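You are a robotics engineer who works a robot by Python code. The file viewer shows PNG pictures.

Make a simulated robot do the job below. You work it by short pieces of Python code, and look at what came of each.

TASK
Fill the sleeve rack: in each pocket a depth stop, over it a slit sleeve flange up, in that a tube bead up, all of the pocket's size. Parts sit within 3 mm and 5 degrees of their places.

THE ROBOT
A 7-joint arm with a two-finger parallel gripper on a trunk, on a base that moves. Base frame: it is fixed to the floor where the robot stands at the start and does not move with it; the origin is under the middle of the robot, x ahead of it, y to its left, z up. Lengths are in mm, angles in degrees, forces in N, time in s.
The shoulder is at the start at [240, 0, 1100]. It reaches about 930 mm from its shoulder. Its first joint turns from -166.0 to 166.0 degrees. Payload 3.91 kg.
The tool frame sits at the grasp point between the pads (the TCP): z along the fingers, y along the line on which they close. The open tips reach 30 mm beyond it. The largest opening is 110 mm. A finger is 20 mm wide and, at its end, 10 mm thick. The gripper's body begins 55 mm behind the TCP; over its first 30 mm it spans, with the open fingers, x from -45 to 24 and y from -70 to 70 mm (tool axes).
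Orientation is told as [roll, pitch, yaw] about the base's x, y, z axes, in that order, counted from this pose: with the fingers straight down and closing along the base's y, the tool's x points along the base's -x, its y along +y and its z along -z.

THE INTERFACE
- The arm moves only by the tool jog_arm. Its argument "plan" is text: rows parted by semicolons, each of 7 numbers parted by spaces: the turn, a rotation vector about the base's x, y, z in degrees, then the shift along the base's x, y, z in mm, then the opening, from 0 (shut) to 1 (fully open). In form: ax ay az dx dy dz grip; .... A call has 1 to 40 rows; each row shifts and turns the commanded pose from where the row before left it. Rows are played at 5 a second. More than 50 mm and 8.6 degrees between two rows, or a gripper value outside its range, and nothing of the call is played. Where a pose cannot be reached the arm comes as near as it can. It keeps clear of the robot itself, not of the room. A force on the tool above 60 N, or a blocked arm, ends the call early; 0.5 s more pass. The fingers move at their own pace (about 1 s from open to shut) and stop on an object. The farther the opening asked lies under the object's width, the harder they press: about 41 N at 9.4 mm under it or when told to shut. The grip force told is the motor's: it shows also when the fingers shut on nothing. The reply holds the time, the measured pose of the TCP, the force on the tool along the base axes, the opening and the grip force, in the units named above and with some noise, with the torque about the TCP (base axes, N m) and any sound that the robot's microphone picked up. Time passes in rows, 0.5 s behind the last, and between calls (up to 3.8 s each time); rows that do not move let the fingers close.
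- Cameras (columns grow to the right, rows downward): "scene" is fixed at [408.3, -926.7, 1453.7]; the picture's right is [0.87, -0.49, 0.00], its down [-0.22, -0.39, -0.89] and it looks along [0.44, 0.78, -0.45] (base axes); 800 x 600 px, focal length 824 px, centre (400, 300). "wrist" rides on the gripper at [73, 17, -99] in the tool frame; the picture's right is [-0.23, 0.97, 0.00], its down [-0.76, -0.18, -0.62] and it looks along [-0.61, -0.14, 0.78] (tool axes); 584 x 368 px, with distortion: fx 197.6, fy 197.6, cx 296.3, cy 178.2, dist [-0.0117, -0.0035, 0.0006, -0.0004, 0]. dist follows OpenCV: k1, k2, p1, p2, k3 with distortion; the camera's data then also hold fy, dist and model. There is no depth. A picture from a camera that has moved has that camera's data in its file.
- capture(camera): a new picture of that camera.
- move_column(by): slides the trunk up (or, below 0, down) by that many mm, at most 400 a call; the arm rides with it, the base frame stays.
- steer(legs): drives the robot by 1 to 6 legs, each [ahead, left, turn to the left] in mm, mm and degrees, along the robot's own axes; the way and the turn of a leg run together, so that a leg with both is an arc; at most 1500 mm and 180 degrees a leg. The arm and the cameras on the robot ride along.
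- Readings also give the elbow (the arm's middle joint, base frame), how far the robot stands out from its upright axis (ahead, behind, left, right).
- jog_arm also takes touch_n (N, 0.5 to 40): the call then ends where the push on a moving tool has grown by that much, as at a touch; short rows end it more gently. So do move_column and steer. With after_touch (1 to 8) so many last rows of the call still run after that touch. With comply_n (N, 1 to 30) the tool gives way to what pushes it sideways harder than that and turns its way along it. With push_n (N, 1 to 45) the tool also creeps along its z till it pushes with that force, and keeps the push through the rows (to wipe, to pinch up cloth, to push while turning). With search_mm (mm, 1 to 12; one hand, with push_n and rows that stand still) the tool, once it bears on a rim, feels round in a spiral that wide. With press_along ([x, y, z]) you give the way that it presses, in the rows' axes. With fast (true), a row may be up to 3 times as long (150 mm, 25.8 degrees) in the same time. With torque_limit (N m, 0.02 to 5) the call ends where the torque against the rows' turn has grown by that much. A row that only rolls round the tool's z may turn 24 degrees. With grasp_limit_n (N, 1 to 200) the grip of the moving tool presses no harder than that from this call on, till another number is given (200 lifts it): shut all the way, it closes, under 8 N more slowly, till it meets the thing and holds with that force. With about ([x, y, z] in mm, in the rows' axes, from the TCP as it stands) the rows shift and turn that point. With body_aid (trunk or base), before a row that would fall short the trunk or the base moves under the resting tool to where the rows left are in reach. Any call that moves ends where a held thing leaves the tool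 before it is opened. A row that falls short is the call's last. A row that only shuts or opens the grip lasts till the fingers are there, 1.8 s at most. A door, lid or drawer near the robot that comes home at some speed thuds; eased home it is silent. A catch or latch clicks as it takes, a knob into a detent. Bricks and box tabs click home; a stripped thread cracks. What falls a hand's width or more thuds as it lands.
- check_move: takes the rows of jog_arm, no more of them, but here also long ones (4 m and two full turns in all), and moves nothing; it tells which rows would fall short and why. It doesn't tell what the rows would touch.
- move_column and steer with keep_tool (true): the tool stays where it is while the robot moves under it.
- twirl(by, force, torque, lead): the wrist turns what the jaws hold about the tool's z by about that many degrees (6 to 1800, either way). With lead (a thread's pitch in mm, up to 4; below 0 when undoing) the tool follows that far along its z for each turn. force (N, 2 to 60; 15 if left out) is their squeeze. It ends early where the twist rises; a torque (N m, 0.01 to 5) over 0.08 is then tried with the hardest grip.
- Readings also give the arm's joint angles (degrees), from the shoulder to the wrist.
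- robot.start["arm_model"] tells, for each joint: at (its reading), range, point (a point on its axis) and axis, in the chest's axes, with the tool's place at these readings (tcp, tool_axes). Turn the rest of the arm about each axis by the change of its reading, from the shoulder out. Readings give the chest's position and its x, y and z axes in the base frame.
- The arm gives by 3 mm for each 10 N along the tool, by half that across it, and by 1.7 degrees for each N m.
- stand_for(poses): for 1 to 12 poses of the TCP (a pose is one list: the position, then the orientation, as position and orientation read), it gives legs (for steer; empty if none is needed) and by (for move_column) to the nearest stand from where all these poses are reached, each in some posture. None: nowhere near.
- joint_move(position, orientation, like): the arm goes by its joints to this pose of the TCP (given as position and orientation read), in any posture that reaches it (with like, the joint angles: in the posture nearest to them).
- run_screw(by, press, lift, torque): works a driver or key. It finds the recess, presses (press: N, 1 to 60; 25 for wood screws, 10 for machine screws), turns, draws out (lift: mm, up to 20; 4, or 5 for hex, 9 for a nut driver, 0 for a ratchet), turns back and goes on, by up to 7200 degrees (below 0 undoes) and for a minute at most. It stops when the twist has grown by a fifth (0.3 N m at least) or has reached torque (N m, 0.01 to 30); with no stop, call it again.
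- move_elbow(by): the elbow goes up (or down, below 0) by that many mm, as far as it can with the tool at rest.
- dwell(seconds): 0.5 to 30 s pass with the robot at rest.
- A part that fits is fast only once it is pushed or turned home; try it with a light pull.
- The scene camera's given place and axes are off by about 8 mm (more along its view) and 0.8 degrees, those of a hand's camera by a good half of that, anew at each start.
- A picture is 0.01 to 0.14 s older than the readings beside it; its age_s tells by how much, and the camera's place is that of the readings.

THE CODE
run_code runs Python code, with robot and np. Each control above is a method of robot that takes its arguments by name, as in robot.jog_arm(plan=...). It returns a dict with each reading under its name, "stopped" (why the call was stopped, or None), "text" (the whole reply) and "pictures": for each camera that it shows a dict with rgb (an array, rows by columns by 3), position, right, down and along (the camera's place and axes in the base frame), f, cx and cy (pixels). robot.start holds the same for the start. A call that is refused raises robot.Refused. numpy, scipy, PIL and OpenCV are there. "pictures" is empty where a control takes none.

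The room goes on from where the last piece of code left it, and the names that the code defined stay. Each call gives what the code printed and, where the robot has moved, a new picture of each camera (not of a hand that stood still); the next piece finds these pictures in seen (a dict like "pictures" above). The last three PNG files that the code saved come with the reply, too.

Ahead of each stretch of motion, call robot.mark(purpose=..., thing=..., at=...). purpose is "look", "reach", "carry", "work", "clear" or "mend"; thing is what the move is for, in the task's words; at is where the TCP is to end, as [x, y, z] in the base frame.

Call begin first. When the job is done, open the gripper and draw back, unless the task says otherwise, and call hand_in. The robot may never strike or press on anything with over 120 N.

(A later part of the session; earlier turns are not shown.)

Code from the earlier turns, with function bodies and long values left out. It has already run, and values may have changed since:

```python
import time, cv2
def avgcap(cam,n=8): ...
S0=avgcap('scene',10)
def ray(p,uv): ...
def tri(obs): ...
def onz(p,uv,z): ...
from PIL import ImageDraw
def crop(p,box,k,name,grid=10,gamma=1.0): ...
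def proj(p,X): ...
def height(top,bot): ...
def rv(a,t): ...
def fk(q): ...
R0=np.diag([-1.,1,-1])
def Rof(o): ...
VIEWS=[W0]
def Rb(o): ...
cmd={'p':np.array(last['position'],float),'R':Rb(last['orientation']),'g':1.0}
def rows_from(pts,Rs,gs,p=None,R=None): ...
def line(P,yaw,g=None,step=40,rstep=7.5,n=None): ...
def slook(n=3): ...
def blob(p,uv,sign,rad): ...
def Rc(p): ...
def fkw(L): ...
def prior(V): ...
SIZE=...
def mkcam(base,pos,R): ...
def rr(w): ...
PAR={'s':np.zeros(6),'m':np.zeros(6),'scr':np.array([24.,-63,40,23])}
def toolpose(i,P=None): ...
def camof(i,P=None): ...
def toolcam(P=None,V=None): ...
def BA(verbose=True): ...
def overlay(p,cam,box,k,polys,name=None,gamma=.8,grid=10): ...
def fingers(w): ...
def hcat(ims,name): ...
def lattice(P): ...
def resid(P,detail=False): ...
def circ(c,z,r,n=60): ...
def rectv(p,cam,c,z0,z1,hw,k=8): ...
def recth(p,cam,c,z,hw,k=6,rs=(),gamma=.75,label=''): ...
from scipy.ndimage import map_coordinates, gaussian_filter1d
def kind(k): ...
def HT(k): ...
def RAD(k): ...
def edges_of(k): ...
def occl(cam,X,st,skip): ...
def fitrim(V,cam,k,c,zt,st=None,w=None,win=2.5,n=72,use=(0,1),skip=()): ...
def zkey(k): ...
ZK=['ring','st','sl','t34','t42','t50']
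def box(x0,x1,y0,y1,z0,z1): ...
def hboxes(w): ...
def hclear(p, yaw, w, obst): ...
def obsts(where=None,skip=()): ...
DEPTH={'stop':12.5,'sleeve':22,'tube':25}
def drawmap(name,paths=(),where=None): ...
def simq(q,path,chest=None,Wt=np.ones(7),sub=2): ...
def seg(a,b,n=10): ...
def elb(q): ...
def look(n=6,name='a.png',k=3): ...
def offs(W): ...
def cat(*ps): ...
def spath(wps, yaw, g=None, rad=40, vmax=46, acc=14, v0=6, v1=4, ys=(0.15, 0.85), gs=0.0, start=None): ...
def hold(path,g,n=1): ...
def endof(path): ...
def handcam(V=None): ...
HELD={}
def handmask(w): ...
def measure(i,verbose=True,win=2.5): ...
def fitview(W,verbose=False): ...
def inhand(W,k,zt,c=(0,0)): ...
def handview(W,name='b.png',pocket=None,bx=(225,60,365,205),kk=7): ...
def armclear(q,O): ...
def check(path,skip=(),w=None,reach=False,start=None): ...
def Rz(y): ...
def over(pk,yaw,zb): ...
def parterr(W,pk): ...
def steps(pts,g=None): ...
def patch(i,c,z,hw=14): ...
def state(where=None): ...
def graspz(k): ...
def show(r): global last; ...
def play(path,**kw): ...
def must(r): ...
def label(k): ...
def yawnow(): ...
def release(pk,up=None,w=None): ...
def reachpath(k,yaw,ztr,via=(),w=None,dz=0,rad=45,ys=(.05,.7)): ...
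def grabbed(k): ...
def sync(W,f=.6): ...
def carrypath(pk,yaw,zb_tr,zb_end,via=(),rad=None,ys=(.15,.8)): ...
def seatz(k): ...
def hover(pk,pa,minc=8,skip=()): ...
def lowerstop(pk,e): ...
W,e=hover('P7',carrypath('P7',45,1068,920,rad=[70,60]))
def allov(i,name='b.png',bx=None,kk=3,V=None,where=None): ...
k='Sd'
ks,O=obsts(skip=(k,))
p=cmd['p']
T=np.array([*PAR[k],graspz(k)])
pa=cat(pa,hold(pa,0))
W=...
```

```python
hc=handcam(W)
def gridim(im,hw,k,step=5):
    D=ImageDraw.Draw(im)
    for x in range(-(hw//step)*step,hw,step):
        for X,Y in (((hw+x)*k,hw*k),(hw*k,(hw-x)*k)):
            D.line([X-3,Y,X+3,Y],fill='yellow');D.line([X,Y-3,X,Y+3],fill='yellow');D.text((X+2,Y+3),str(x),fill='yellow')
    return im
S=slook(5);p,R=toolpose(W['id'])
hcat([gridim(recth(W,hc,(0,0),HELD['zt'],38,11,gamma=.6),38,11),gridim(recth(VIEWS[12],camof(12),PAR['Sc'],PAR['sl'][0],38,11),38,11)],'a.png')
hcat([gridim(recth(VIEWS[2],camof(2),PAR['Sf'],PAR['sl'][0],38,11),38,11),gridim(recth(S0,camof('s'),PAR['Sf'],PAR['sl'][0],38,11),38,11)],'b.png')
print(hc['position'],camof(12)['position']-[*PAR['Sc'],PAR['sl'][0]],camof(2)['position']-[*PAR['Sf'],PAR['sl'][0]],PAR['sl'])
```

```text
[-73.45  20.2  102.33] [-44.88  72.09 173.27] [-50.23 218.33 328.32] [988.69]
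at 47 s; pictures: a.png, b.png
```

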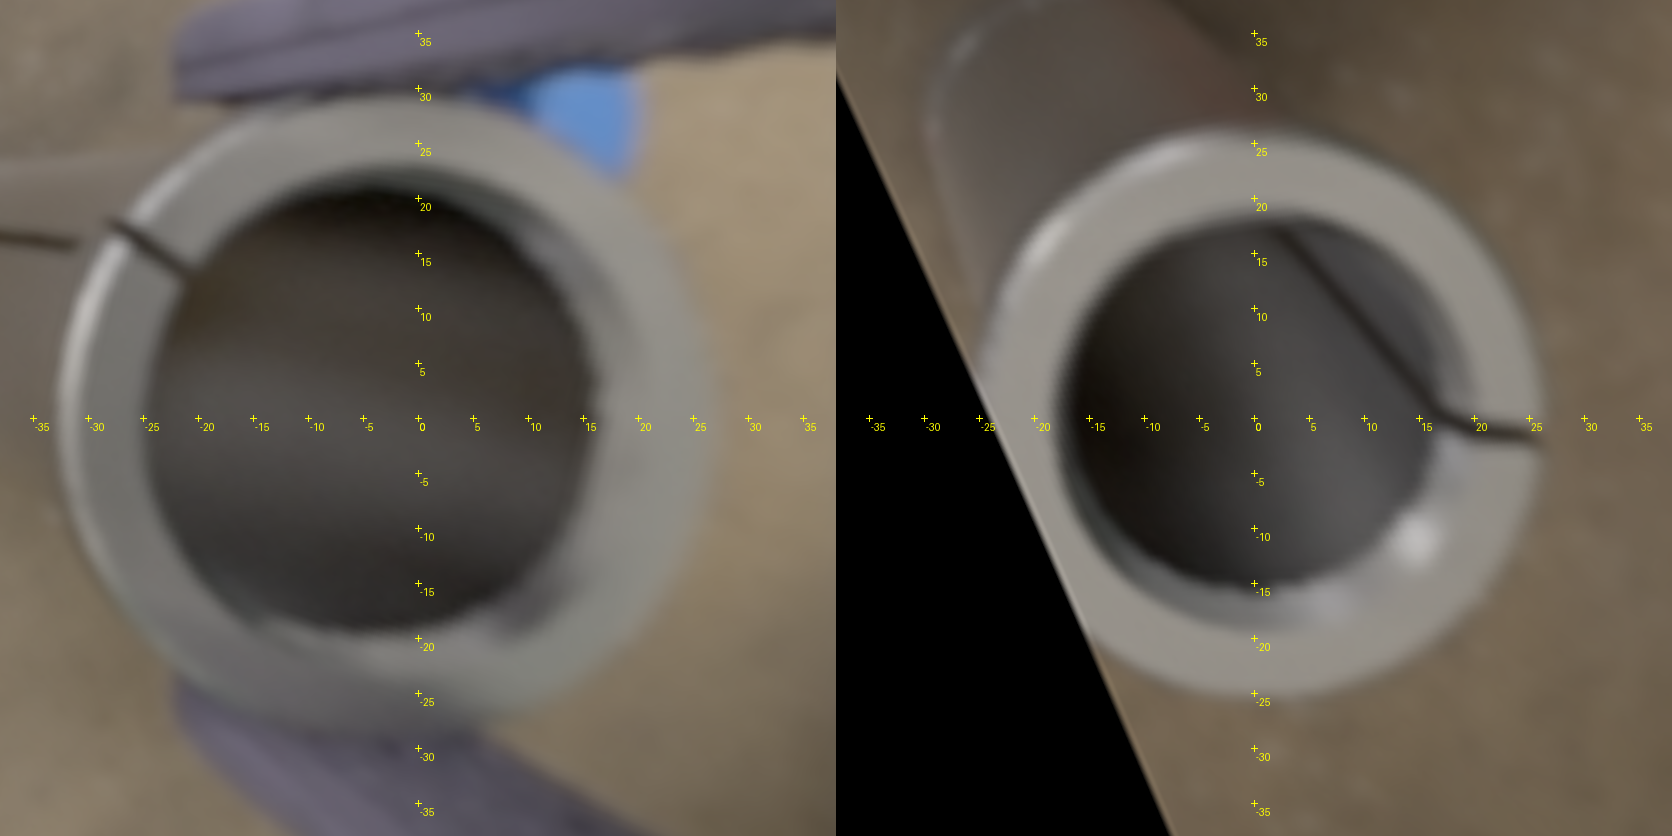

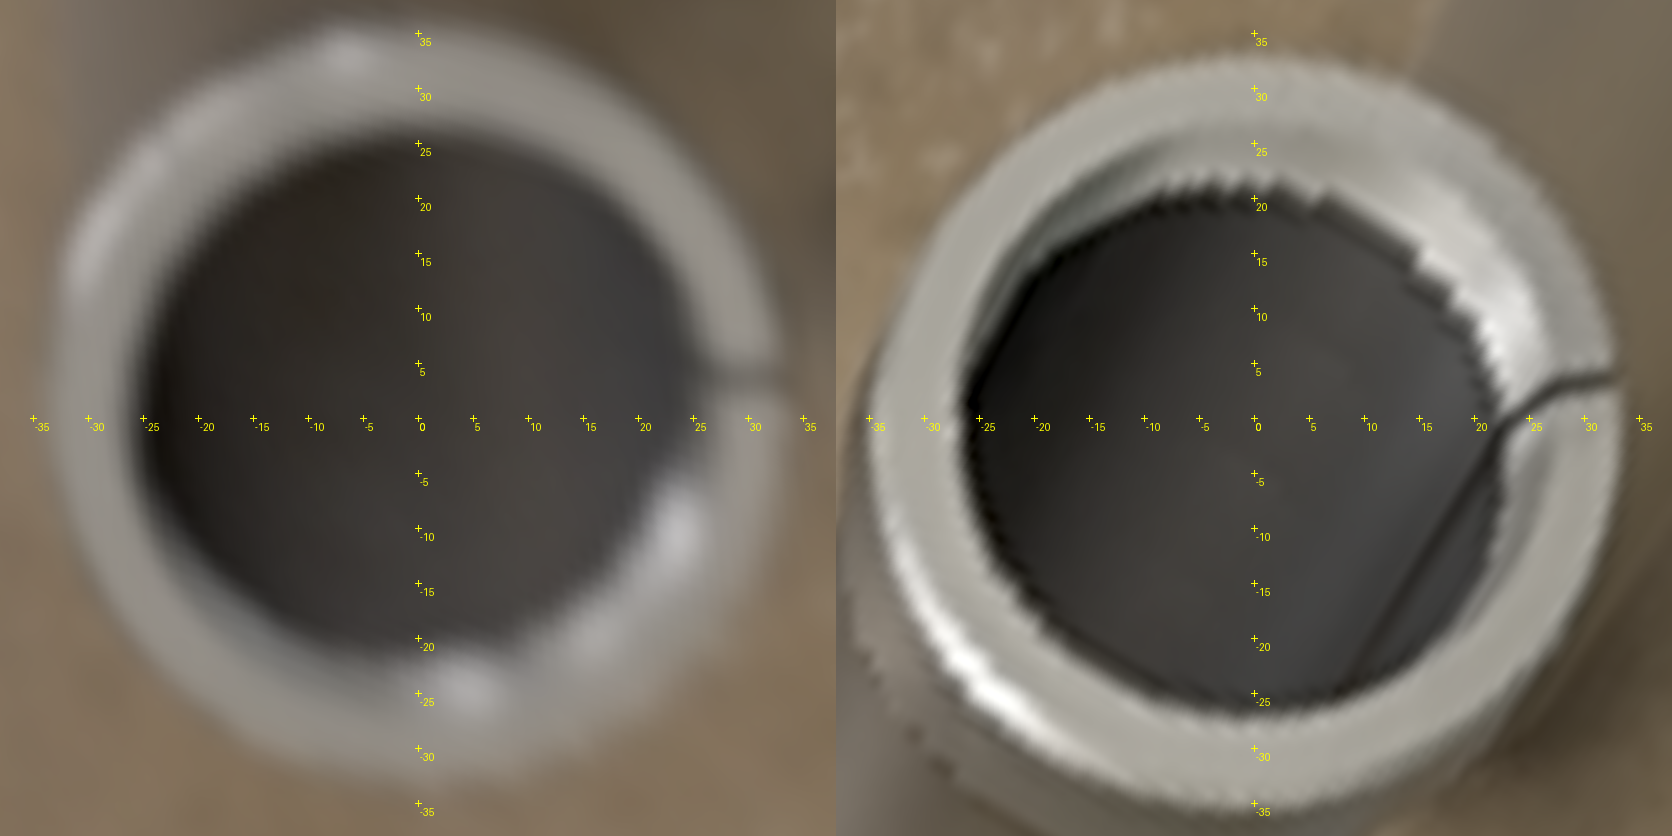

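```python
def edges_of(k):
    r=SIZE[k]/2
    return {'ring':[(-1,[(r+12.5,-.4)]),(1,[(r+5.4,-2.5),(r+7,0)])],'stop':[(-1,[(r-.6,-.3)]),(1,[(5,-.7),(5.8,0)])],
            'sleeve':[(-1,[(r+7.9,0),(r+8.8,-1.7)]),(1,[(r+.1,-4.5),(r+1.9,0)])],'tube':[(-1,[(r+1,-.5)]),(1,[(r-4.7,-.5),(r-4.3,0)])]}[kind(k)]
def fitrim(V,cam,k,c,zt,st=None,w=None,win=2.5,n=72,use=(0,1),skip=()):
    rgb=V['rgb'].astype(float)
    if kind(k) in('ring','stop'):
        G={50:rgb[...,0]-.8*rgb[...,1],34:rgb[...,0]-rgb[...,2],42:rgb[...,2]-.8*rgb[...,0]}[SIZE[k]]
    else: G=rgb[...,1]*.2+rgb[...,2]*.8
    hm=handmask(w) if w is not None else np.zeros(G.shape)
    th=np.linspace(0,2*np.pi,n,endpoint=False);E=np.stack([np.cos(th),np.sin(th)],1);c=np.array(c,float);C=cam['position'];dr=np.zeros(2)
    d=np.array([*c,zt])-C
    if d@cam['along']<50 or d@cam['along']<.4*np.linalg.norm(d) or C[2]-zt<40: return None
    for it in range(3):
        A=[];b=[];wt=[]
        for j,(pol,cand) in enumerate(edges_of(k)):
            if j not in use: continue
            rho=(np.min if pol>0 else np.max)([r-dz*((C[:2]-c-r*E)*E).sum(1)/(C[2]-zt-dz) for r,dz in cand],0)+dr[j]
            if rho.min()<1: return None
            X=np.c_[c+rho[:,None]*E,np.full(n,zt)];uv=proj(cam,X)
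            Jr=proj(cam,X+np.c_[E,np.zeros(n)]*.1)-uv;Jt=proj(cam,X+np.c_[-E[:,1],E[:,0],np.zeros(n)]*.1)-uv
            N=np.c_[Jt[:,1],-Jt[:,0]];N/=np.linalg.norm(N,axis=1,keepdims=True);N*=np.sign((N*Jr).sum(1))[:,None];sc=(N*Jr).sum(1)*10
            ok=(uv[:,0]>3)&(uv[:,0]<G.shape[1]-4)&(uv[:,1]>3)&(uv[:,1]<G.shape[0]-4)
            ok[ok]=hm[uv[ok,1].round().astype(int),uv[ok,0].round().astype(int)]==0
            if st: ok&=~occl(cam,X,st,(k,)+tuple(skip))
            wn=win if it==0 else 2.
            s=np.arange(-wn-1,wn+1.01,.1)
            for i in np.where(ok)[0]:
                pr=map_coordinates(G,[uv[i,1]+s*N[i,1],uv[i,0]+s*N[i,0]],order=1,mode='nearest')
                g=gaussian_filter1d(pr,6,order=1,mode='nearest')[10:-10]*pol*10;m=g.argmax()
                if m in(0,len(g)-1) or g[m]<3: continue
                A.append([*E[i],j==0,j==1]);b.append(s[10+m]/sc[i]);wt.append(sc[i]*min(1,g[m]/12)*min(1,np.linalg.norm(Jt[i])*10*rho[i]*2*np.pi/n/2)**.5)
        if len(b)<12: return None
        A=np.array(A,float);b=np.array(b);wt=np.array(wt);rw=np.ones(len(b))
        for _ in range(6):
            M=np.vstack([A*(wt*rw)[:,None],np.array([[0,0,1,0],[0,0,0,1]])*.8]);x=np.linalg.lstsq(M,np.r_[b*wt*rw,-dr*.8],rcond=None)[0]
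            e=(A@x-b)*wt;rw=1/np.sqrt(1+(e/.3)**2)
        c+=x[:2];dr+=x[2:]
    cov=np.linalg.pinv(M.T@M)[:2,:2]*.3**2
    return dict(c=c,dr=dr,n=len(b)/n/len(use),rms=np.sqrt(np.mean(e**2)),sd=np.sqrt(np.linalg.eigvalsh(cov)[-1]))
t0=time.time()
for i in ['s']+list(range(len(VIEWS))): measure(i,False)
sd=BA(False);print(time.time()-t0)
for n in ['m','lat']+ZK: print(n,PAR[n],sd[n])
inhand(W,k,PAR['sl'][0]-toolpose(W['id'])[0][2])
def sceneheld(W,pk,name='c.png'):
    S=slook(4);cs=camof('s');p,R=toolpose(W['id']);H=W['held'];k=H['k'];rb=SIZE[k]/2+(5 if k[0]=='S' else -.3);f=lambda X:X@(R@R0).T+p
    pl=[(x,'lime') for x in f(circ(H['c'],H['zt'],RAD(k),24))]+[(x,'cyan') for x in f(circ(H['c'],H['zt']-HT(k),rb,24))]
    uv=proj(cs,f(np.array([[*H['c'],H['zt']-HT(k)*.62]])));h=int(HT(k)*.42+30)
    overlay(S,cs,(int(uv[0])-55,max(0,int(uv[1])-h),int(uv[0])+55,int(uv[1])+h),6,pl,name);return S
W,e=hover('P4',carrypath('P4',45,948,936,via=[(845,-240)],rad=[25,50,20]));S=sceneheld(W,'P4')
```

```text
cost 43.044459962443 423 185
5.687133312225342
m [ 0.37  3.32 -3.83 -0.49  0.16  0.15] [0.41 0.16 0.45 0.05 0.04 0.04]
lat [673.66 -31.4    1.06 104.97  92.  ] [0.35 0.31 0.05 0.1  0.15]
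ring [908.81] [0.49]
st [914.45] [0.51]
sl [989.04] [0.5]
t34 [1028.83] [0.51]
t42 [1048.71] [0.58]
t50 [1068.85] [0.52]
in hand Sd [-2.02 -0.06] zt -4.8 dr [0.23 0.45] n 0.88 rms 0.60
rows 10 hand (19.6, 'Te', 0) part (9.1, 'B1', 9) arm 110 at 0 q_end [-41. 108.  82. 129.  71.  85.  47.] elb [ 720.  169. 1276.] limit margin [123.  15.  53.  18.  87.  27. 120.]
every row is in reach
t 49.8 pos [763.7, -190.5, 1050.1] ori [0.1, 0.1, 45.1] F [-0.7, -0.8, -6.2] T [0.02, -0.03, 0.0] w 59.8 40.9 q [-40.6, 108.0, 81.5, 128.9, 70.6, 85.2, 46.6] elb [719.1, 170.6, 1274.5] STOP: None {}
in hand Sd [-2.07 -0.12] zt -4.8 dr [0.2  0.61] n 0.91 rms 0.60
view 17 ['P1', 'P2', 'P3', 'P4', 'P6', 'B2'] true [ 764.05 -189.95 1051.3 ] ori [ 0.1   0.05 44.97] d [ 0.45  0.19  0.59  0.02 -0.03 -0.02] offs [-0.08 -0.88  0.46]
err [ -0.28  -0.9  936.46]
at 50 s; pictures: scene, wrist, a.png, b.png, c.png
```

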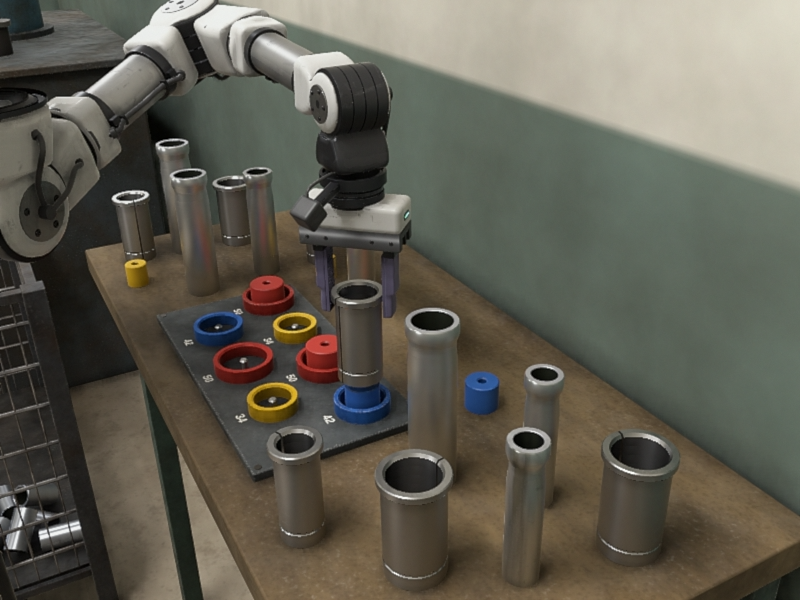

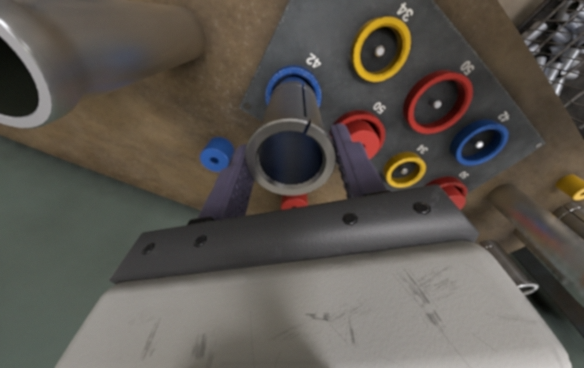

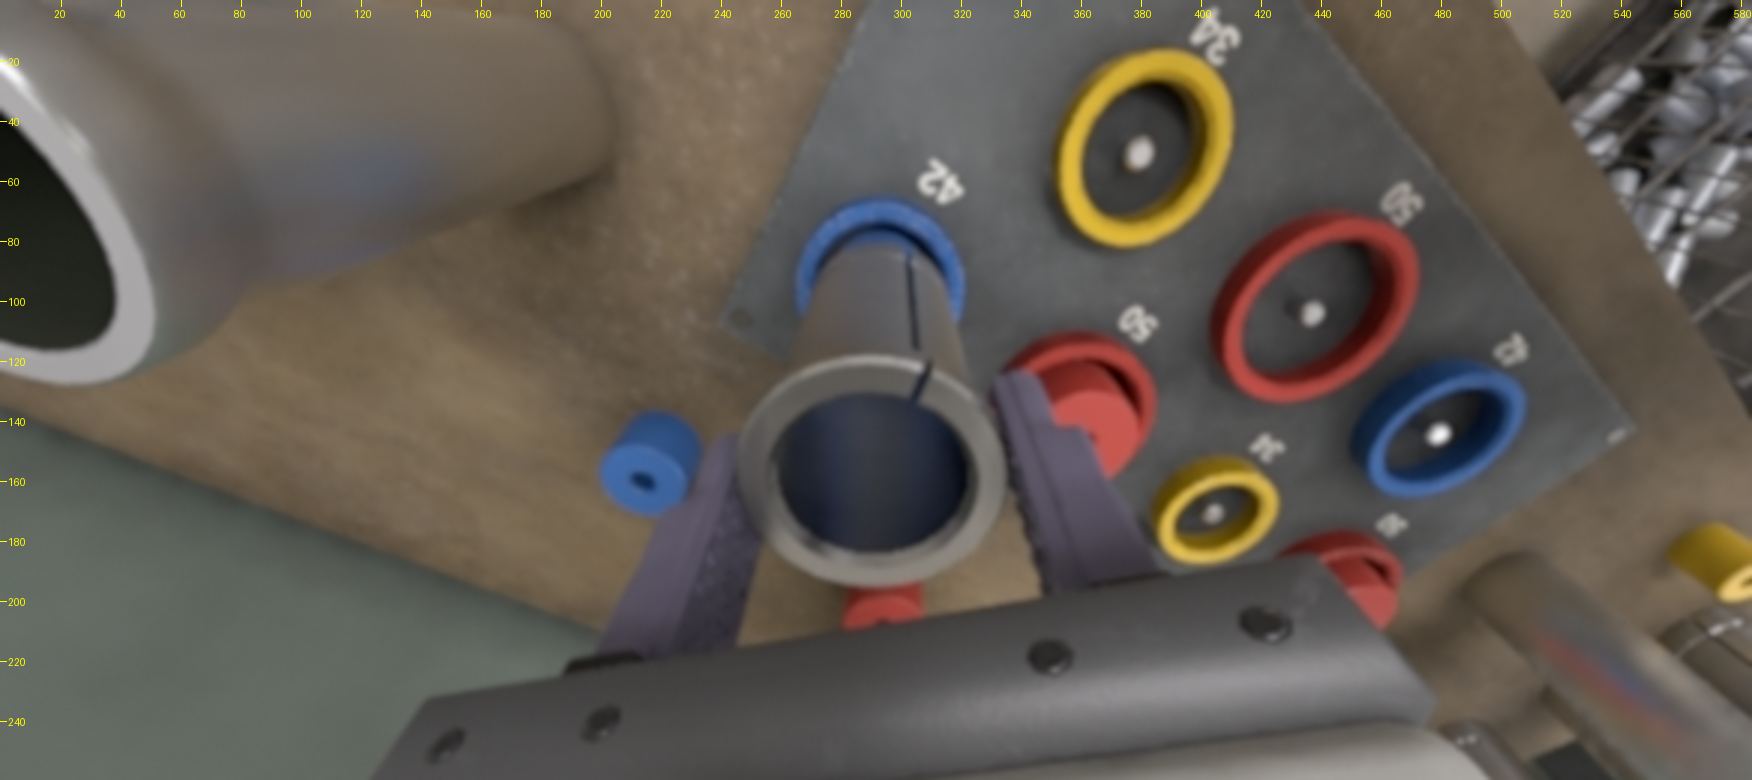

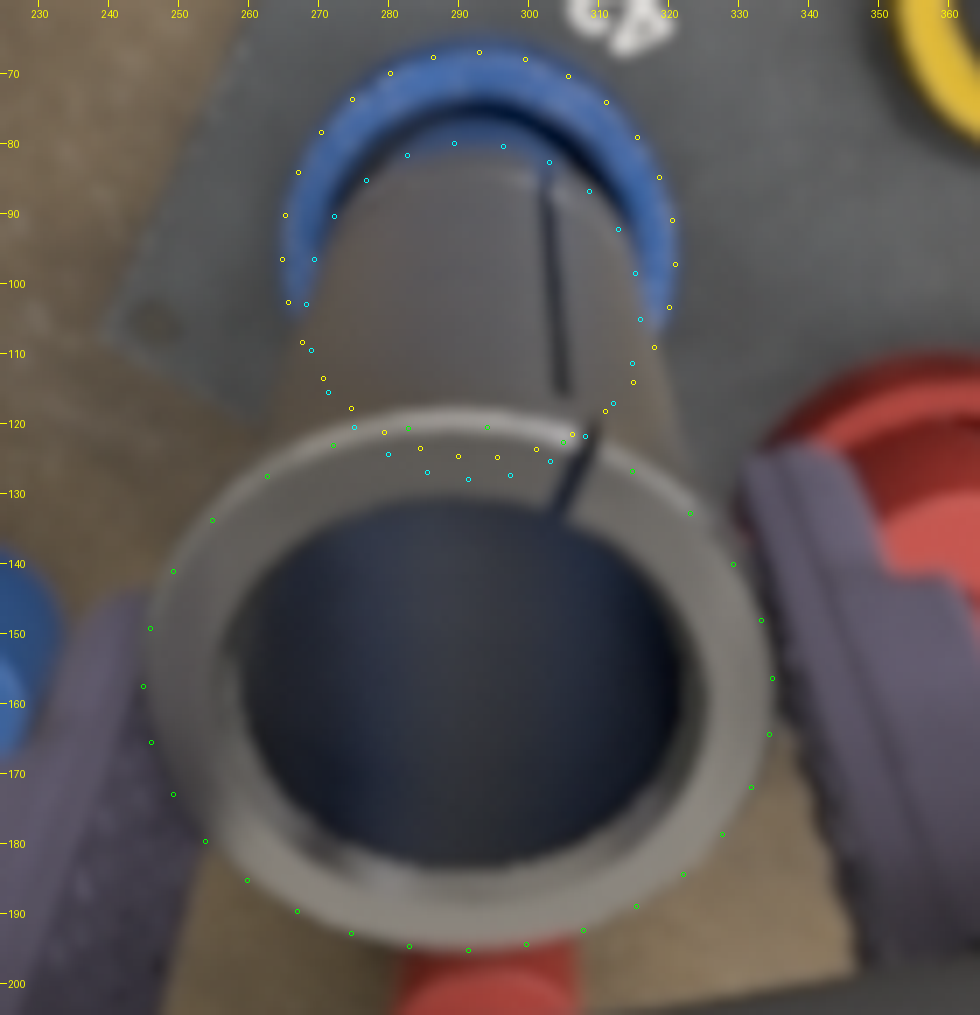

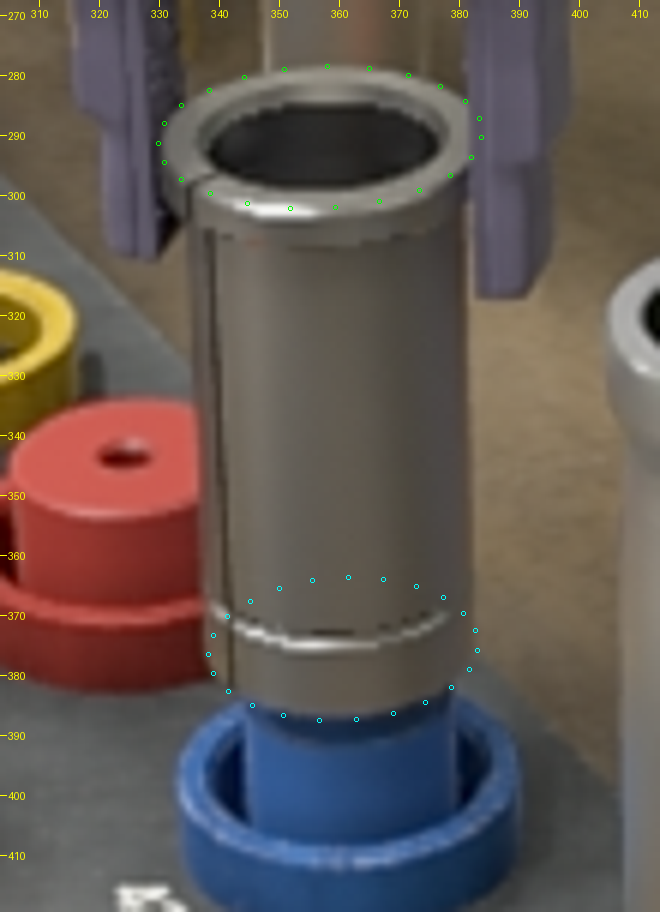

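```python
def lower(pk,e,touch=12,extra=5,tol=1.5):
    k=HELD['k'];p=cmd['p']-[e[0],e[1],0];dz=e[2]-(seatz(k)-extra);n=int(np.ceil(dz/5))
    r=play(steps([p-[0,0,d] for d in np.linspace(0,dz,n+1)[1:]]),touch_n=touch)
    W=look(name=None);c0=HELD['c'].copy();inhand(W,k,HELD['zt'],c0);fitview(W);handview(W,pocket=pk,kk=5);e=parterr(W,pk);print('bottom at',e,'shift in hand',HELD['c']-c0)
    if abs(e[2]-seatz(k))>tol: sceneheld(W,pk);raise RuntimeError('not home')
    return W,e
W,e=lower('P4',e);S=sceneheld(W,'P4')
```

```text
t 52.8 pos [765.1, -189.9, 1006.0] ori [0.2, 0.0, 44.9] F [-0.3, 2.0, -2.1] T [0.02, -0.04, 0.0] w 59.8 41.2 q [-39.4, 105.3, 88.0, 130.3, 76.8, 81.8, 45.2] elb [729.8, 166.9, 1252.8] STOP: stopped in row 11: the force on the tool changed by as much as was asked; the commanded pose now lies on the row's line, as far along as the tool got {}
in hand Sd [-2.12 -0.01] zt -4.8 dr [0.17 0.75] n 0.89 rms 0.58
view 18 ['P1', 'P2', 'P3', 'B2'] true [ 764.65 -190.38 1006.04] ori [ 0.19  0.02 44.92] d [-0.38 -0.01 -0.13 -0.02  0.    0.  ] offs [ 0.24 -2.2   0.01]
bottom at [  0.12  -1.1  891.2 ] shift in hand [-0.04  0.12]
at 53 s; pictures: scene, wrist, b.png, c.png
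```

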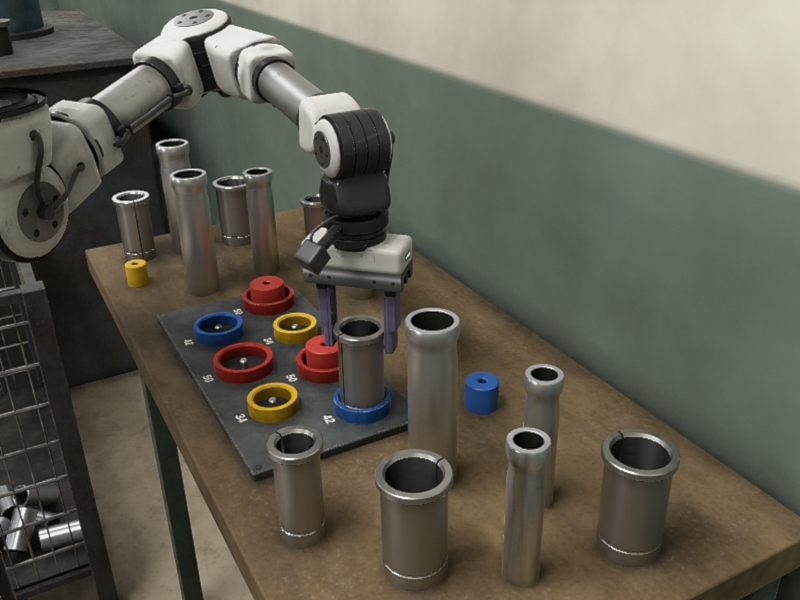

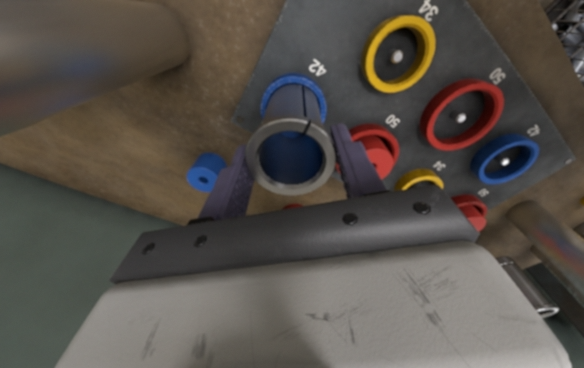

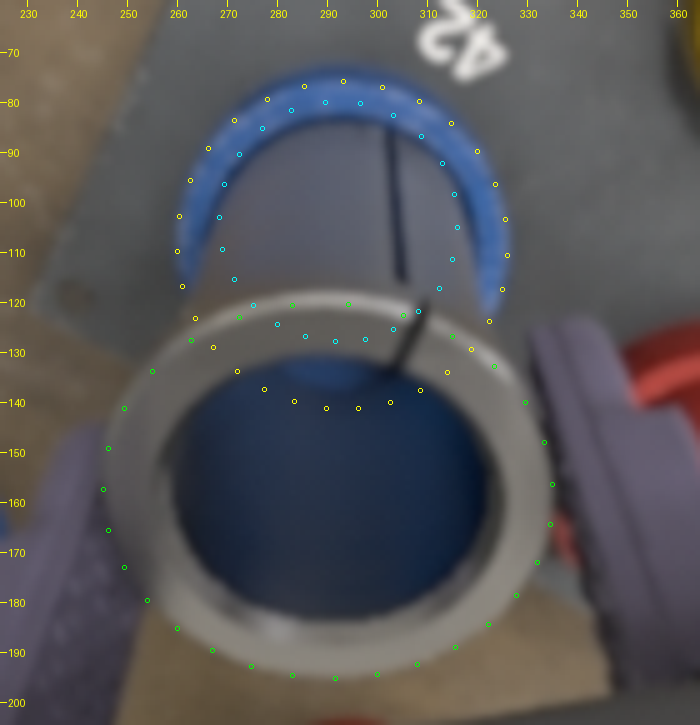

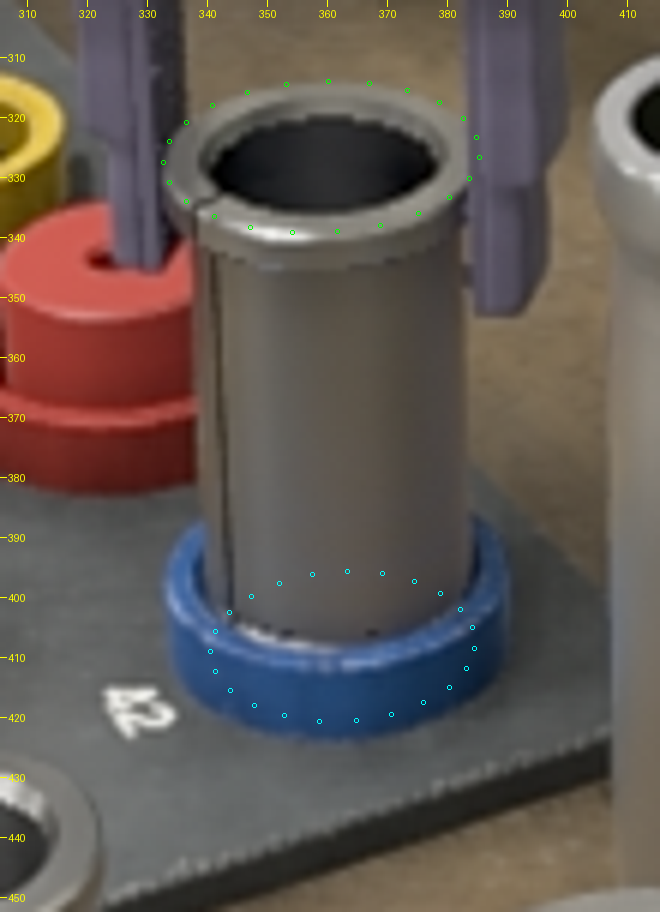

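```python
ZT=878.7;ZP=890.6
sync(W);release('P4')
k='Sg';p=cmd['p'];T=np.array([*PAR[k],graspz(k)])
pa=spath([[p[0]+5,p[1]-5,1080],[850,-300,1088],[T[0],T[1],1088],T],55,g=84/110,rad=[35,70,35],gs=.1,ys=(.1,.7));pa=cat(pa,hold(pa,0))
if check(pa,skip=(k,'Sd'),w=84,reach=True)>10:
    robot.mark(purpose='reach',thing=label(k),at=T.round(1).tolist())
    must(play(pa));W=grabbed(k);sync(W)
```

```text
t 54.5 pos [764.7, -189.6, 1042.3] ori [0.2, 0.1, 45.0] F [0.5, 0.2, 0.1] T [0.01, 0.03, 0.01] w 73.6 0.1 q [-40.4, 107.5, 82.7, 129.2, 71.7, 84.5, 46.3] elb [723.6, 168.7, 1267.6] STOP: None {}
rows 16 hand (8.4, 'Te', 6) part (999,) arm 79 at 15 q_end [ 17. 100. 100.  62.  76.  86.  48.] elb [ 770. -165. 1216.] limit margin [124.  14.  47.  19.  88.  22. 123.]
every row is in reach
at 54 s; pictures: scene, wrist
```

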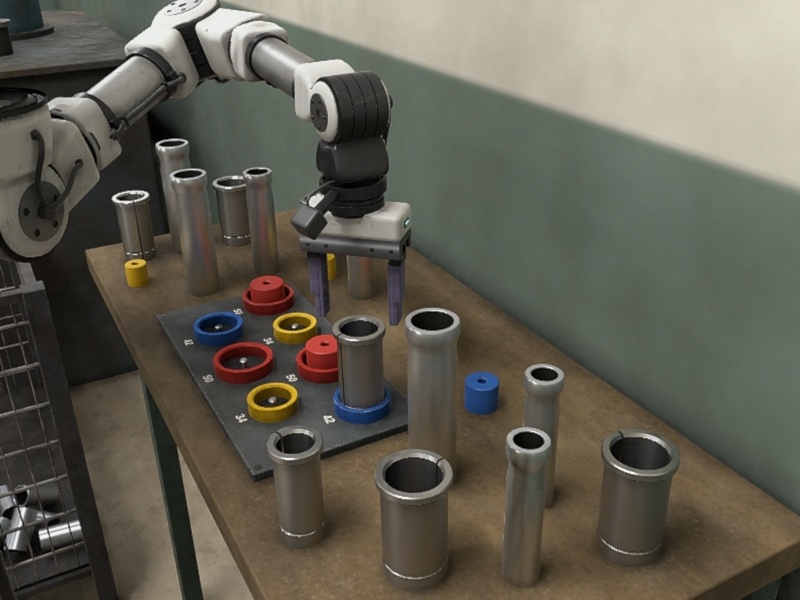

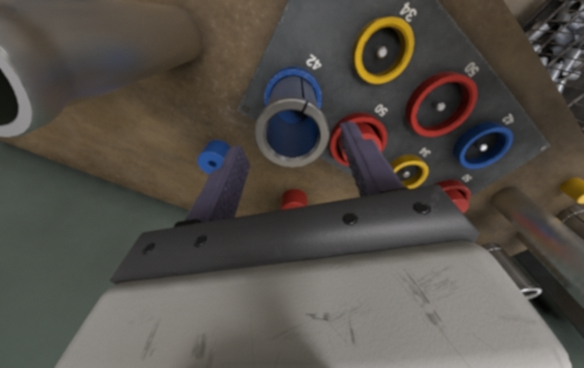

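```python
def fetch(k,pa,skip=(),w=None,minc=10):
    T=pa[0][-1];pa=cat(pa,hold(pa,0))
    if check(pa,skip=(k,)+tuple(skip),w=w or max(pa[2])*110,reach=True)<minc: raise RuntimeError('path too tight')
    robot.mark(purpose='reach',thing=label(k),at=T.round(1).tolist())
    must(play(pa));W=grabbed(k);sync(W);return W
pa=spath([[p[0]+12,p[1]-12,1105],[845,-335,1118],[T[0],T[1],1085],T],55,g=84/110,rad=[45,70,35],gs=.1,ys=(.1,.7))
W=fetch(k,pa,skip=('Sd',))
pa=carrypath('P5',50,(1050,975),937,via=[(872,-350,1052),(868,-150,1010)],rad=[45,60,60,25]);check(pa);drawmap('a.png',[pa[0]])
```

```text
rows 16 hand (11.9, 'Te', 6) part (999,) arm 80 at 15 q_end [ 17. 100. 101.  62.  76.  86.  48.] elb [ 770. -165. 1218.] limit margin [124.  11.  46.  19.  88.  23. 123.]
every row is in reach
t 58.9 pos [881.7, -508.4, 993.7] ori [-0.1, 0.1, 54.6] F [-1.4, 0.8, 0.4] T [-0.04, -0.1, -0.03] w 67.6 41.1 q [16.7, 98.7, 97.4, 62.5, 78.8, 87.4, 47.2] elb [773.3, -163.8, 1210.1] STOP: None {}
in hand Sg [-1.42 -0.  ] zt -5.5 dr [0.09 0.5 ] n 0.95 rms 0.56
view 19 ['Tg'] true [ 882.36 -507.75  994.38] ori [-0.08  0.11 54.67] d [ 0.87  0.34 -0.15 -0.    0.   -0.02] offs [ 0.42  1.14 -0.32]
in hand Sg [-1.52  0.03] zt -5.3 dr [0.05 0.48] n 0.95 rms 0.57
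rows 19 hand (34.6, 'Tf', 0) part (9.8, 'R2', 18) arm 83 at 0 q_end [-59. 101.  77. 134.  73.  92.  54.] elb [ 648.  257. 1237.] limit margin [105.  11.  50.  13.  86.  14. 115.]
at 59 s; pictures: scene, wrist, c.png, a.png
```

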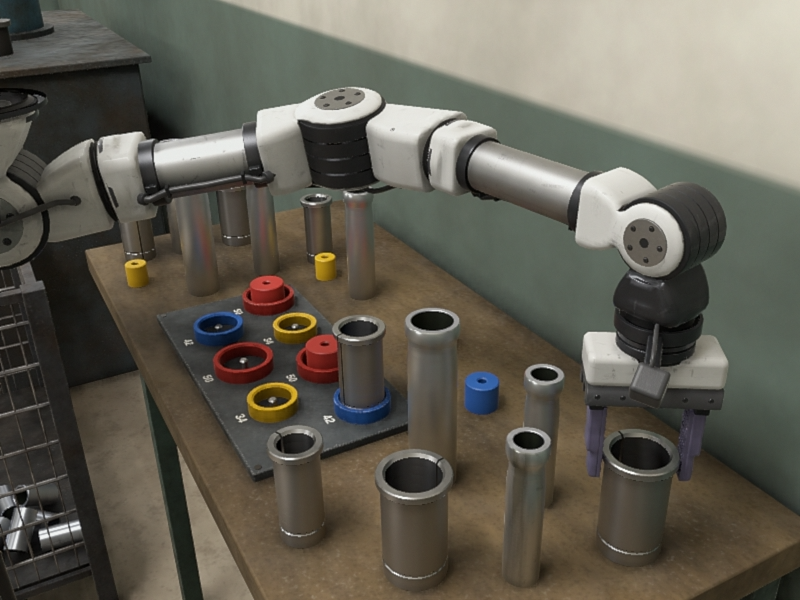

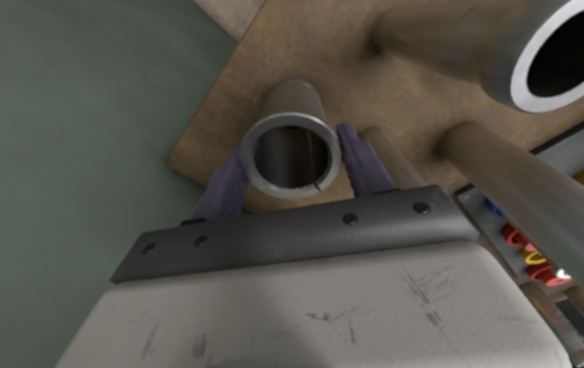

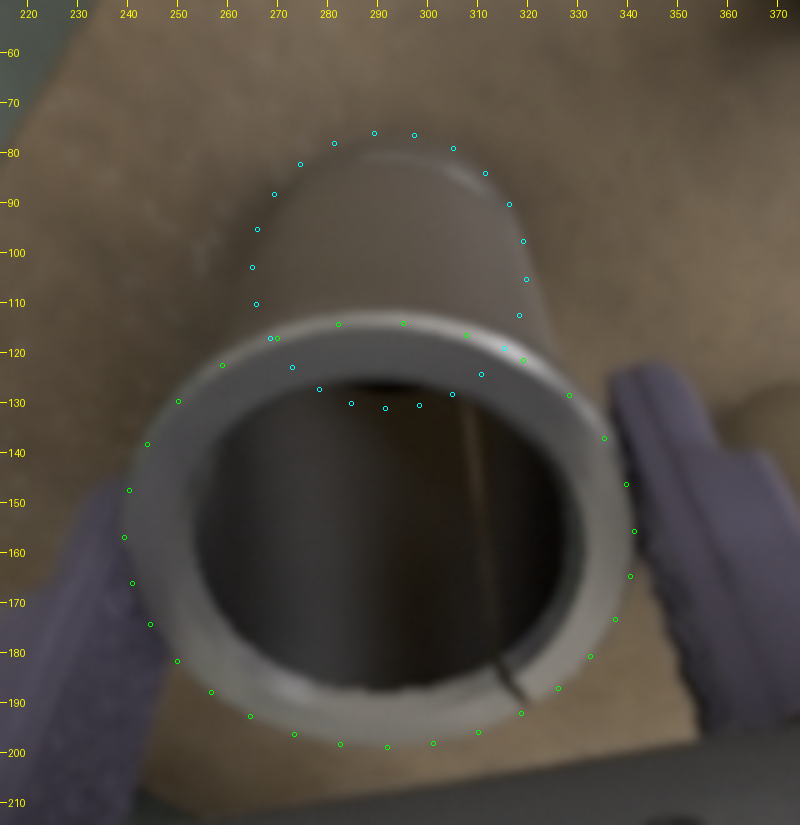

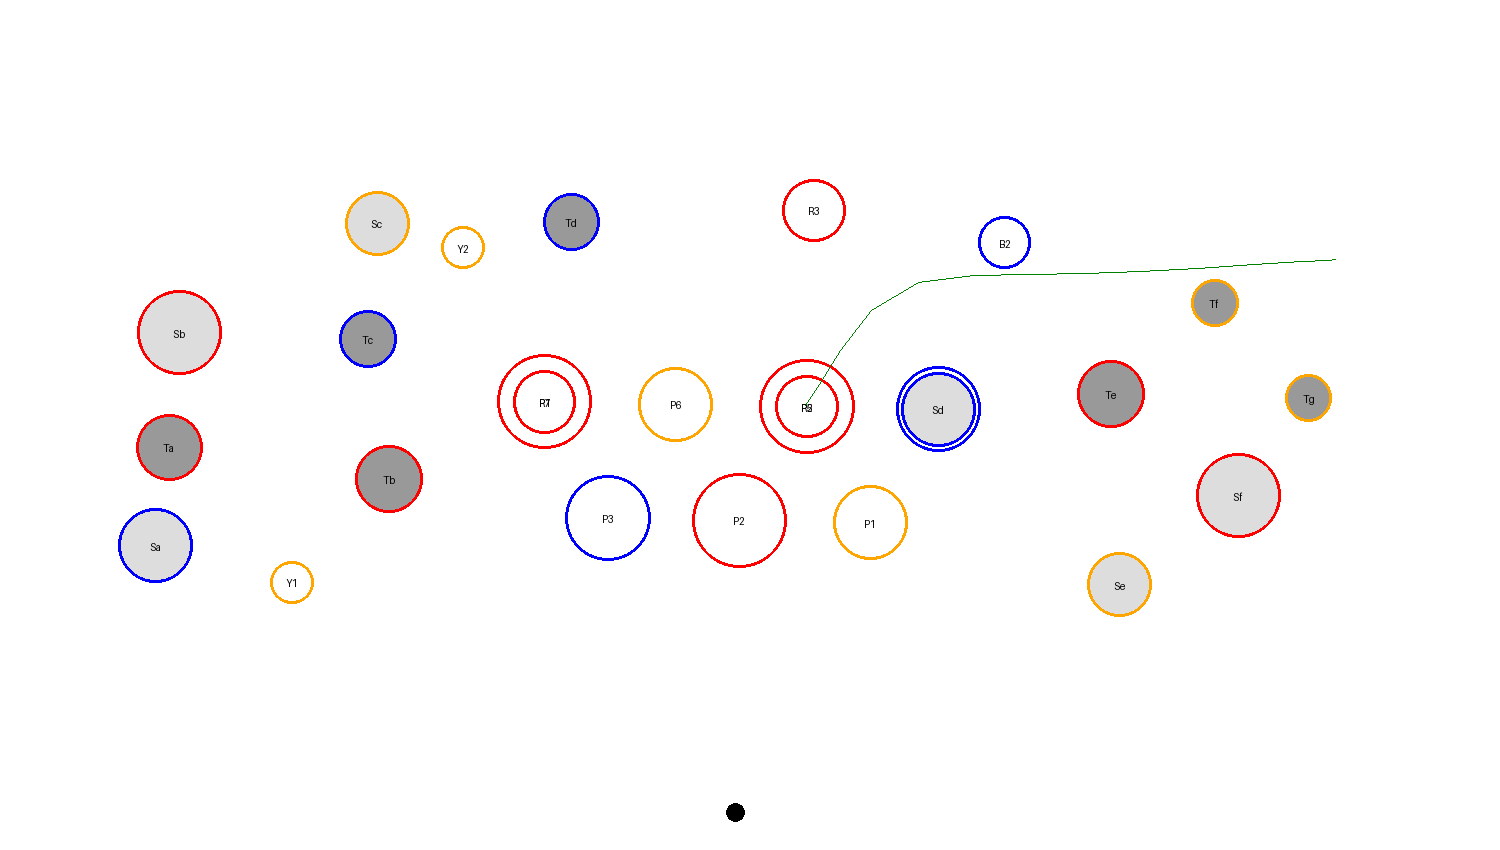

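```python
pa=carrypath('P5',50,(925,958),937,via=[(945,-430,950),(885,-170,958)],rad=[25,60,90,20])
W,e=hover('P5',pa,skip=('R2',),minc=12);S=sceneheld(W,'P5')
```

```text
rows 16 hand (21.0, 'Tf', 4) part (24.7, 'Sd', 12) arm 84 at 0 q_end [-60. 105.  78. 134.  71.  88.  55.] elb [ 642.  255. 1257.] limit margin [104.  17.  50.  13.  86.  23. 115.]
every row is in reach
t 62.5 pos [765.2, -84.7, 1051.6] ori [0.0, 0.2, 50.2] F [0.0, -0.7, -7.2] T [-0.01, -0.02, -0.02] w 67.6 40.5 q [-59.9, 104.5, 77.9, 134.6, 71.2, 88.2, 54.2] elb [641.5, 258.3, 1255.9] STOP: None {}
in hand Sg [-1.46  0.06] zt -5.3 dr [0.09 0.42] n 0.95 rms 0.59
view 20 ['P2', 'P3', 'P5', 'Y1', 'B2', 'Tb'] true [ 764.95  -85.13 1051.8 ] ori [ 0.03  0.15 50.22] d [-0.45 -0.28 -0.09 -0.01 -0.    0.03] offs [-0.71 -0.67 -0.53]
err [ -0.93  -0.8  936.47]
at 63 s; pictures: scene, wrist, a.png, b.png, c.png
```

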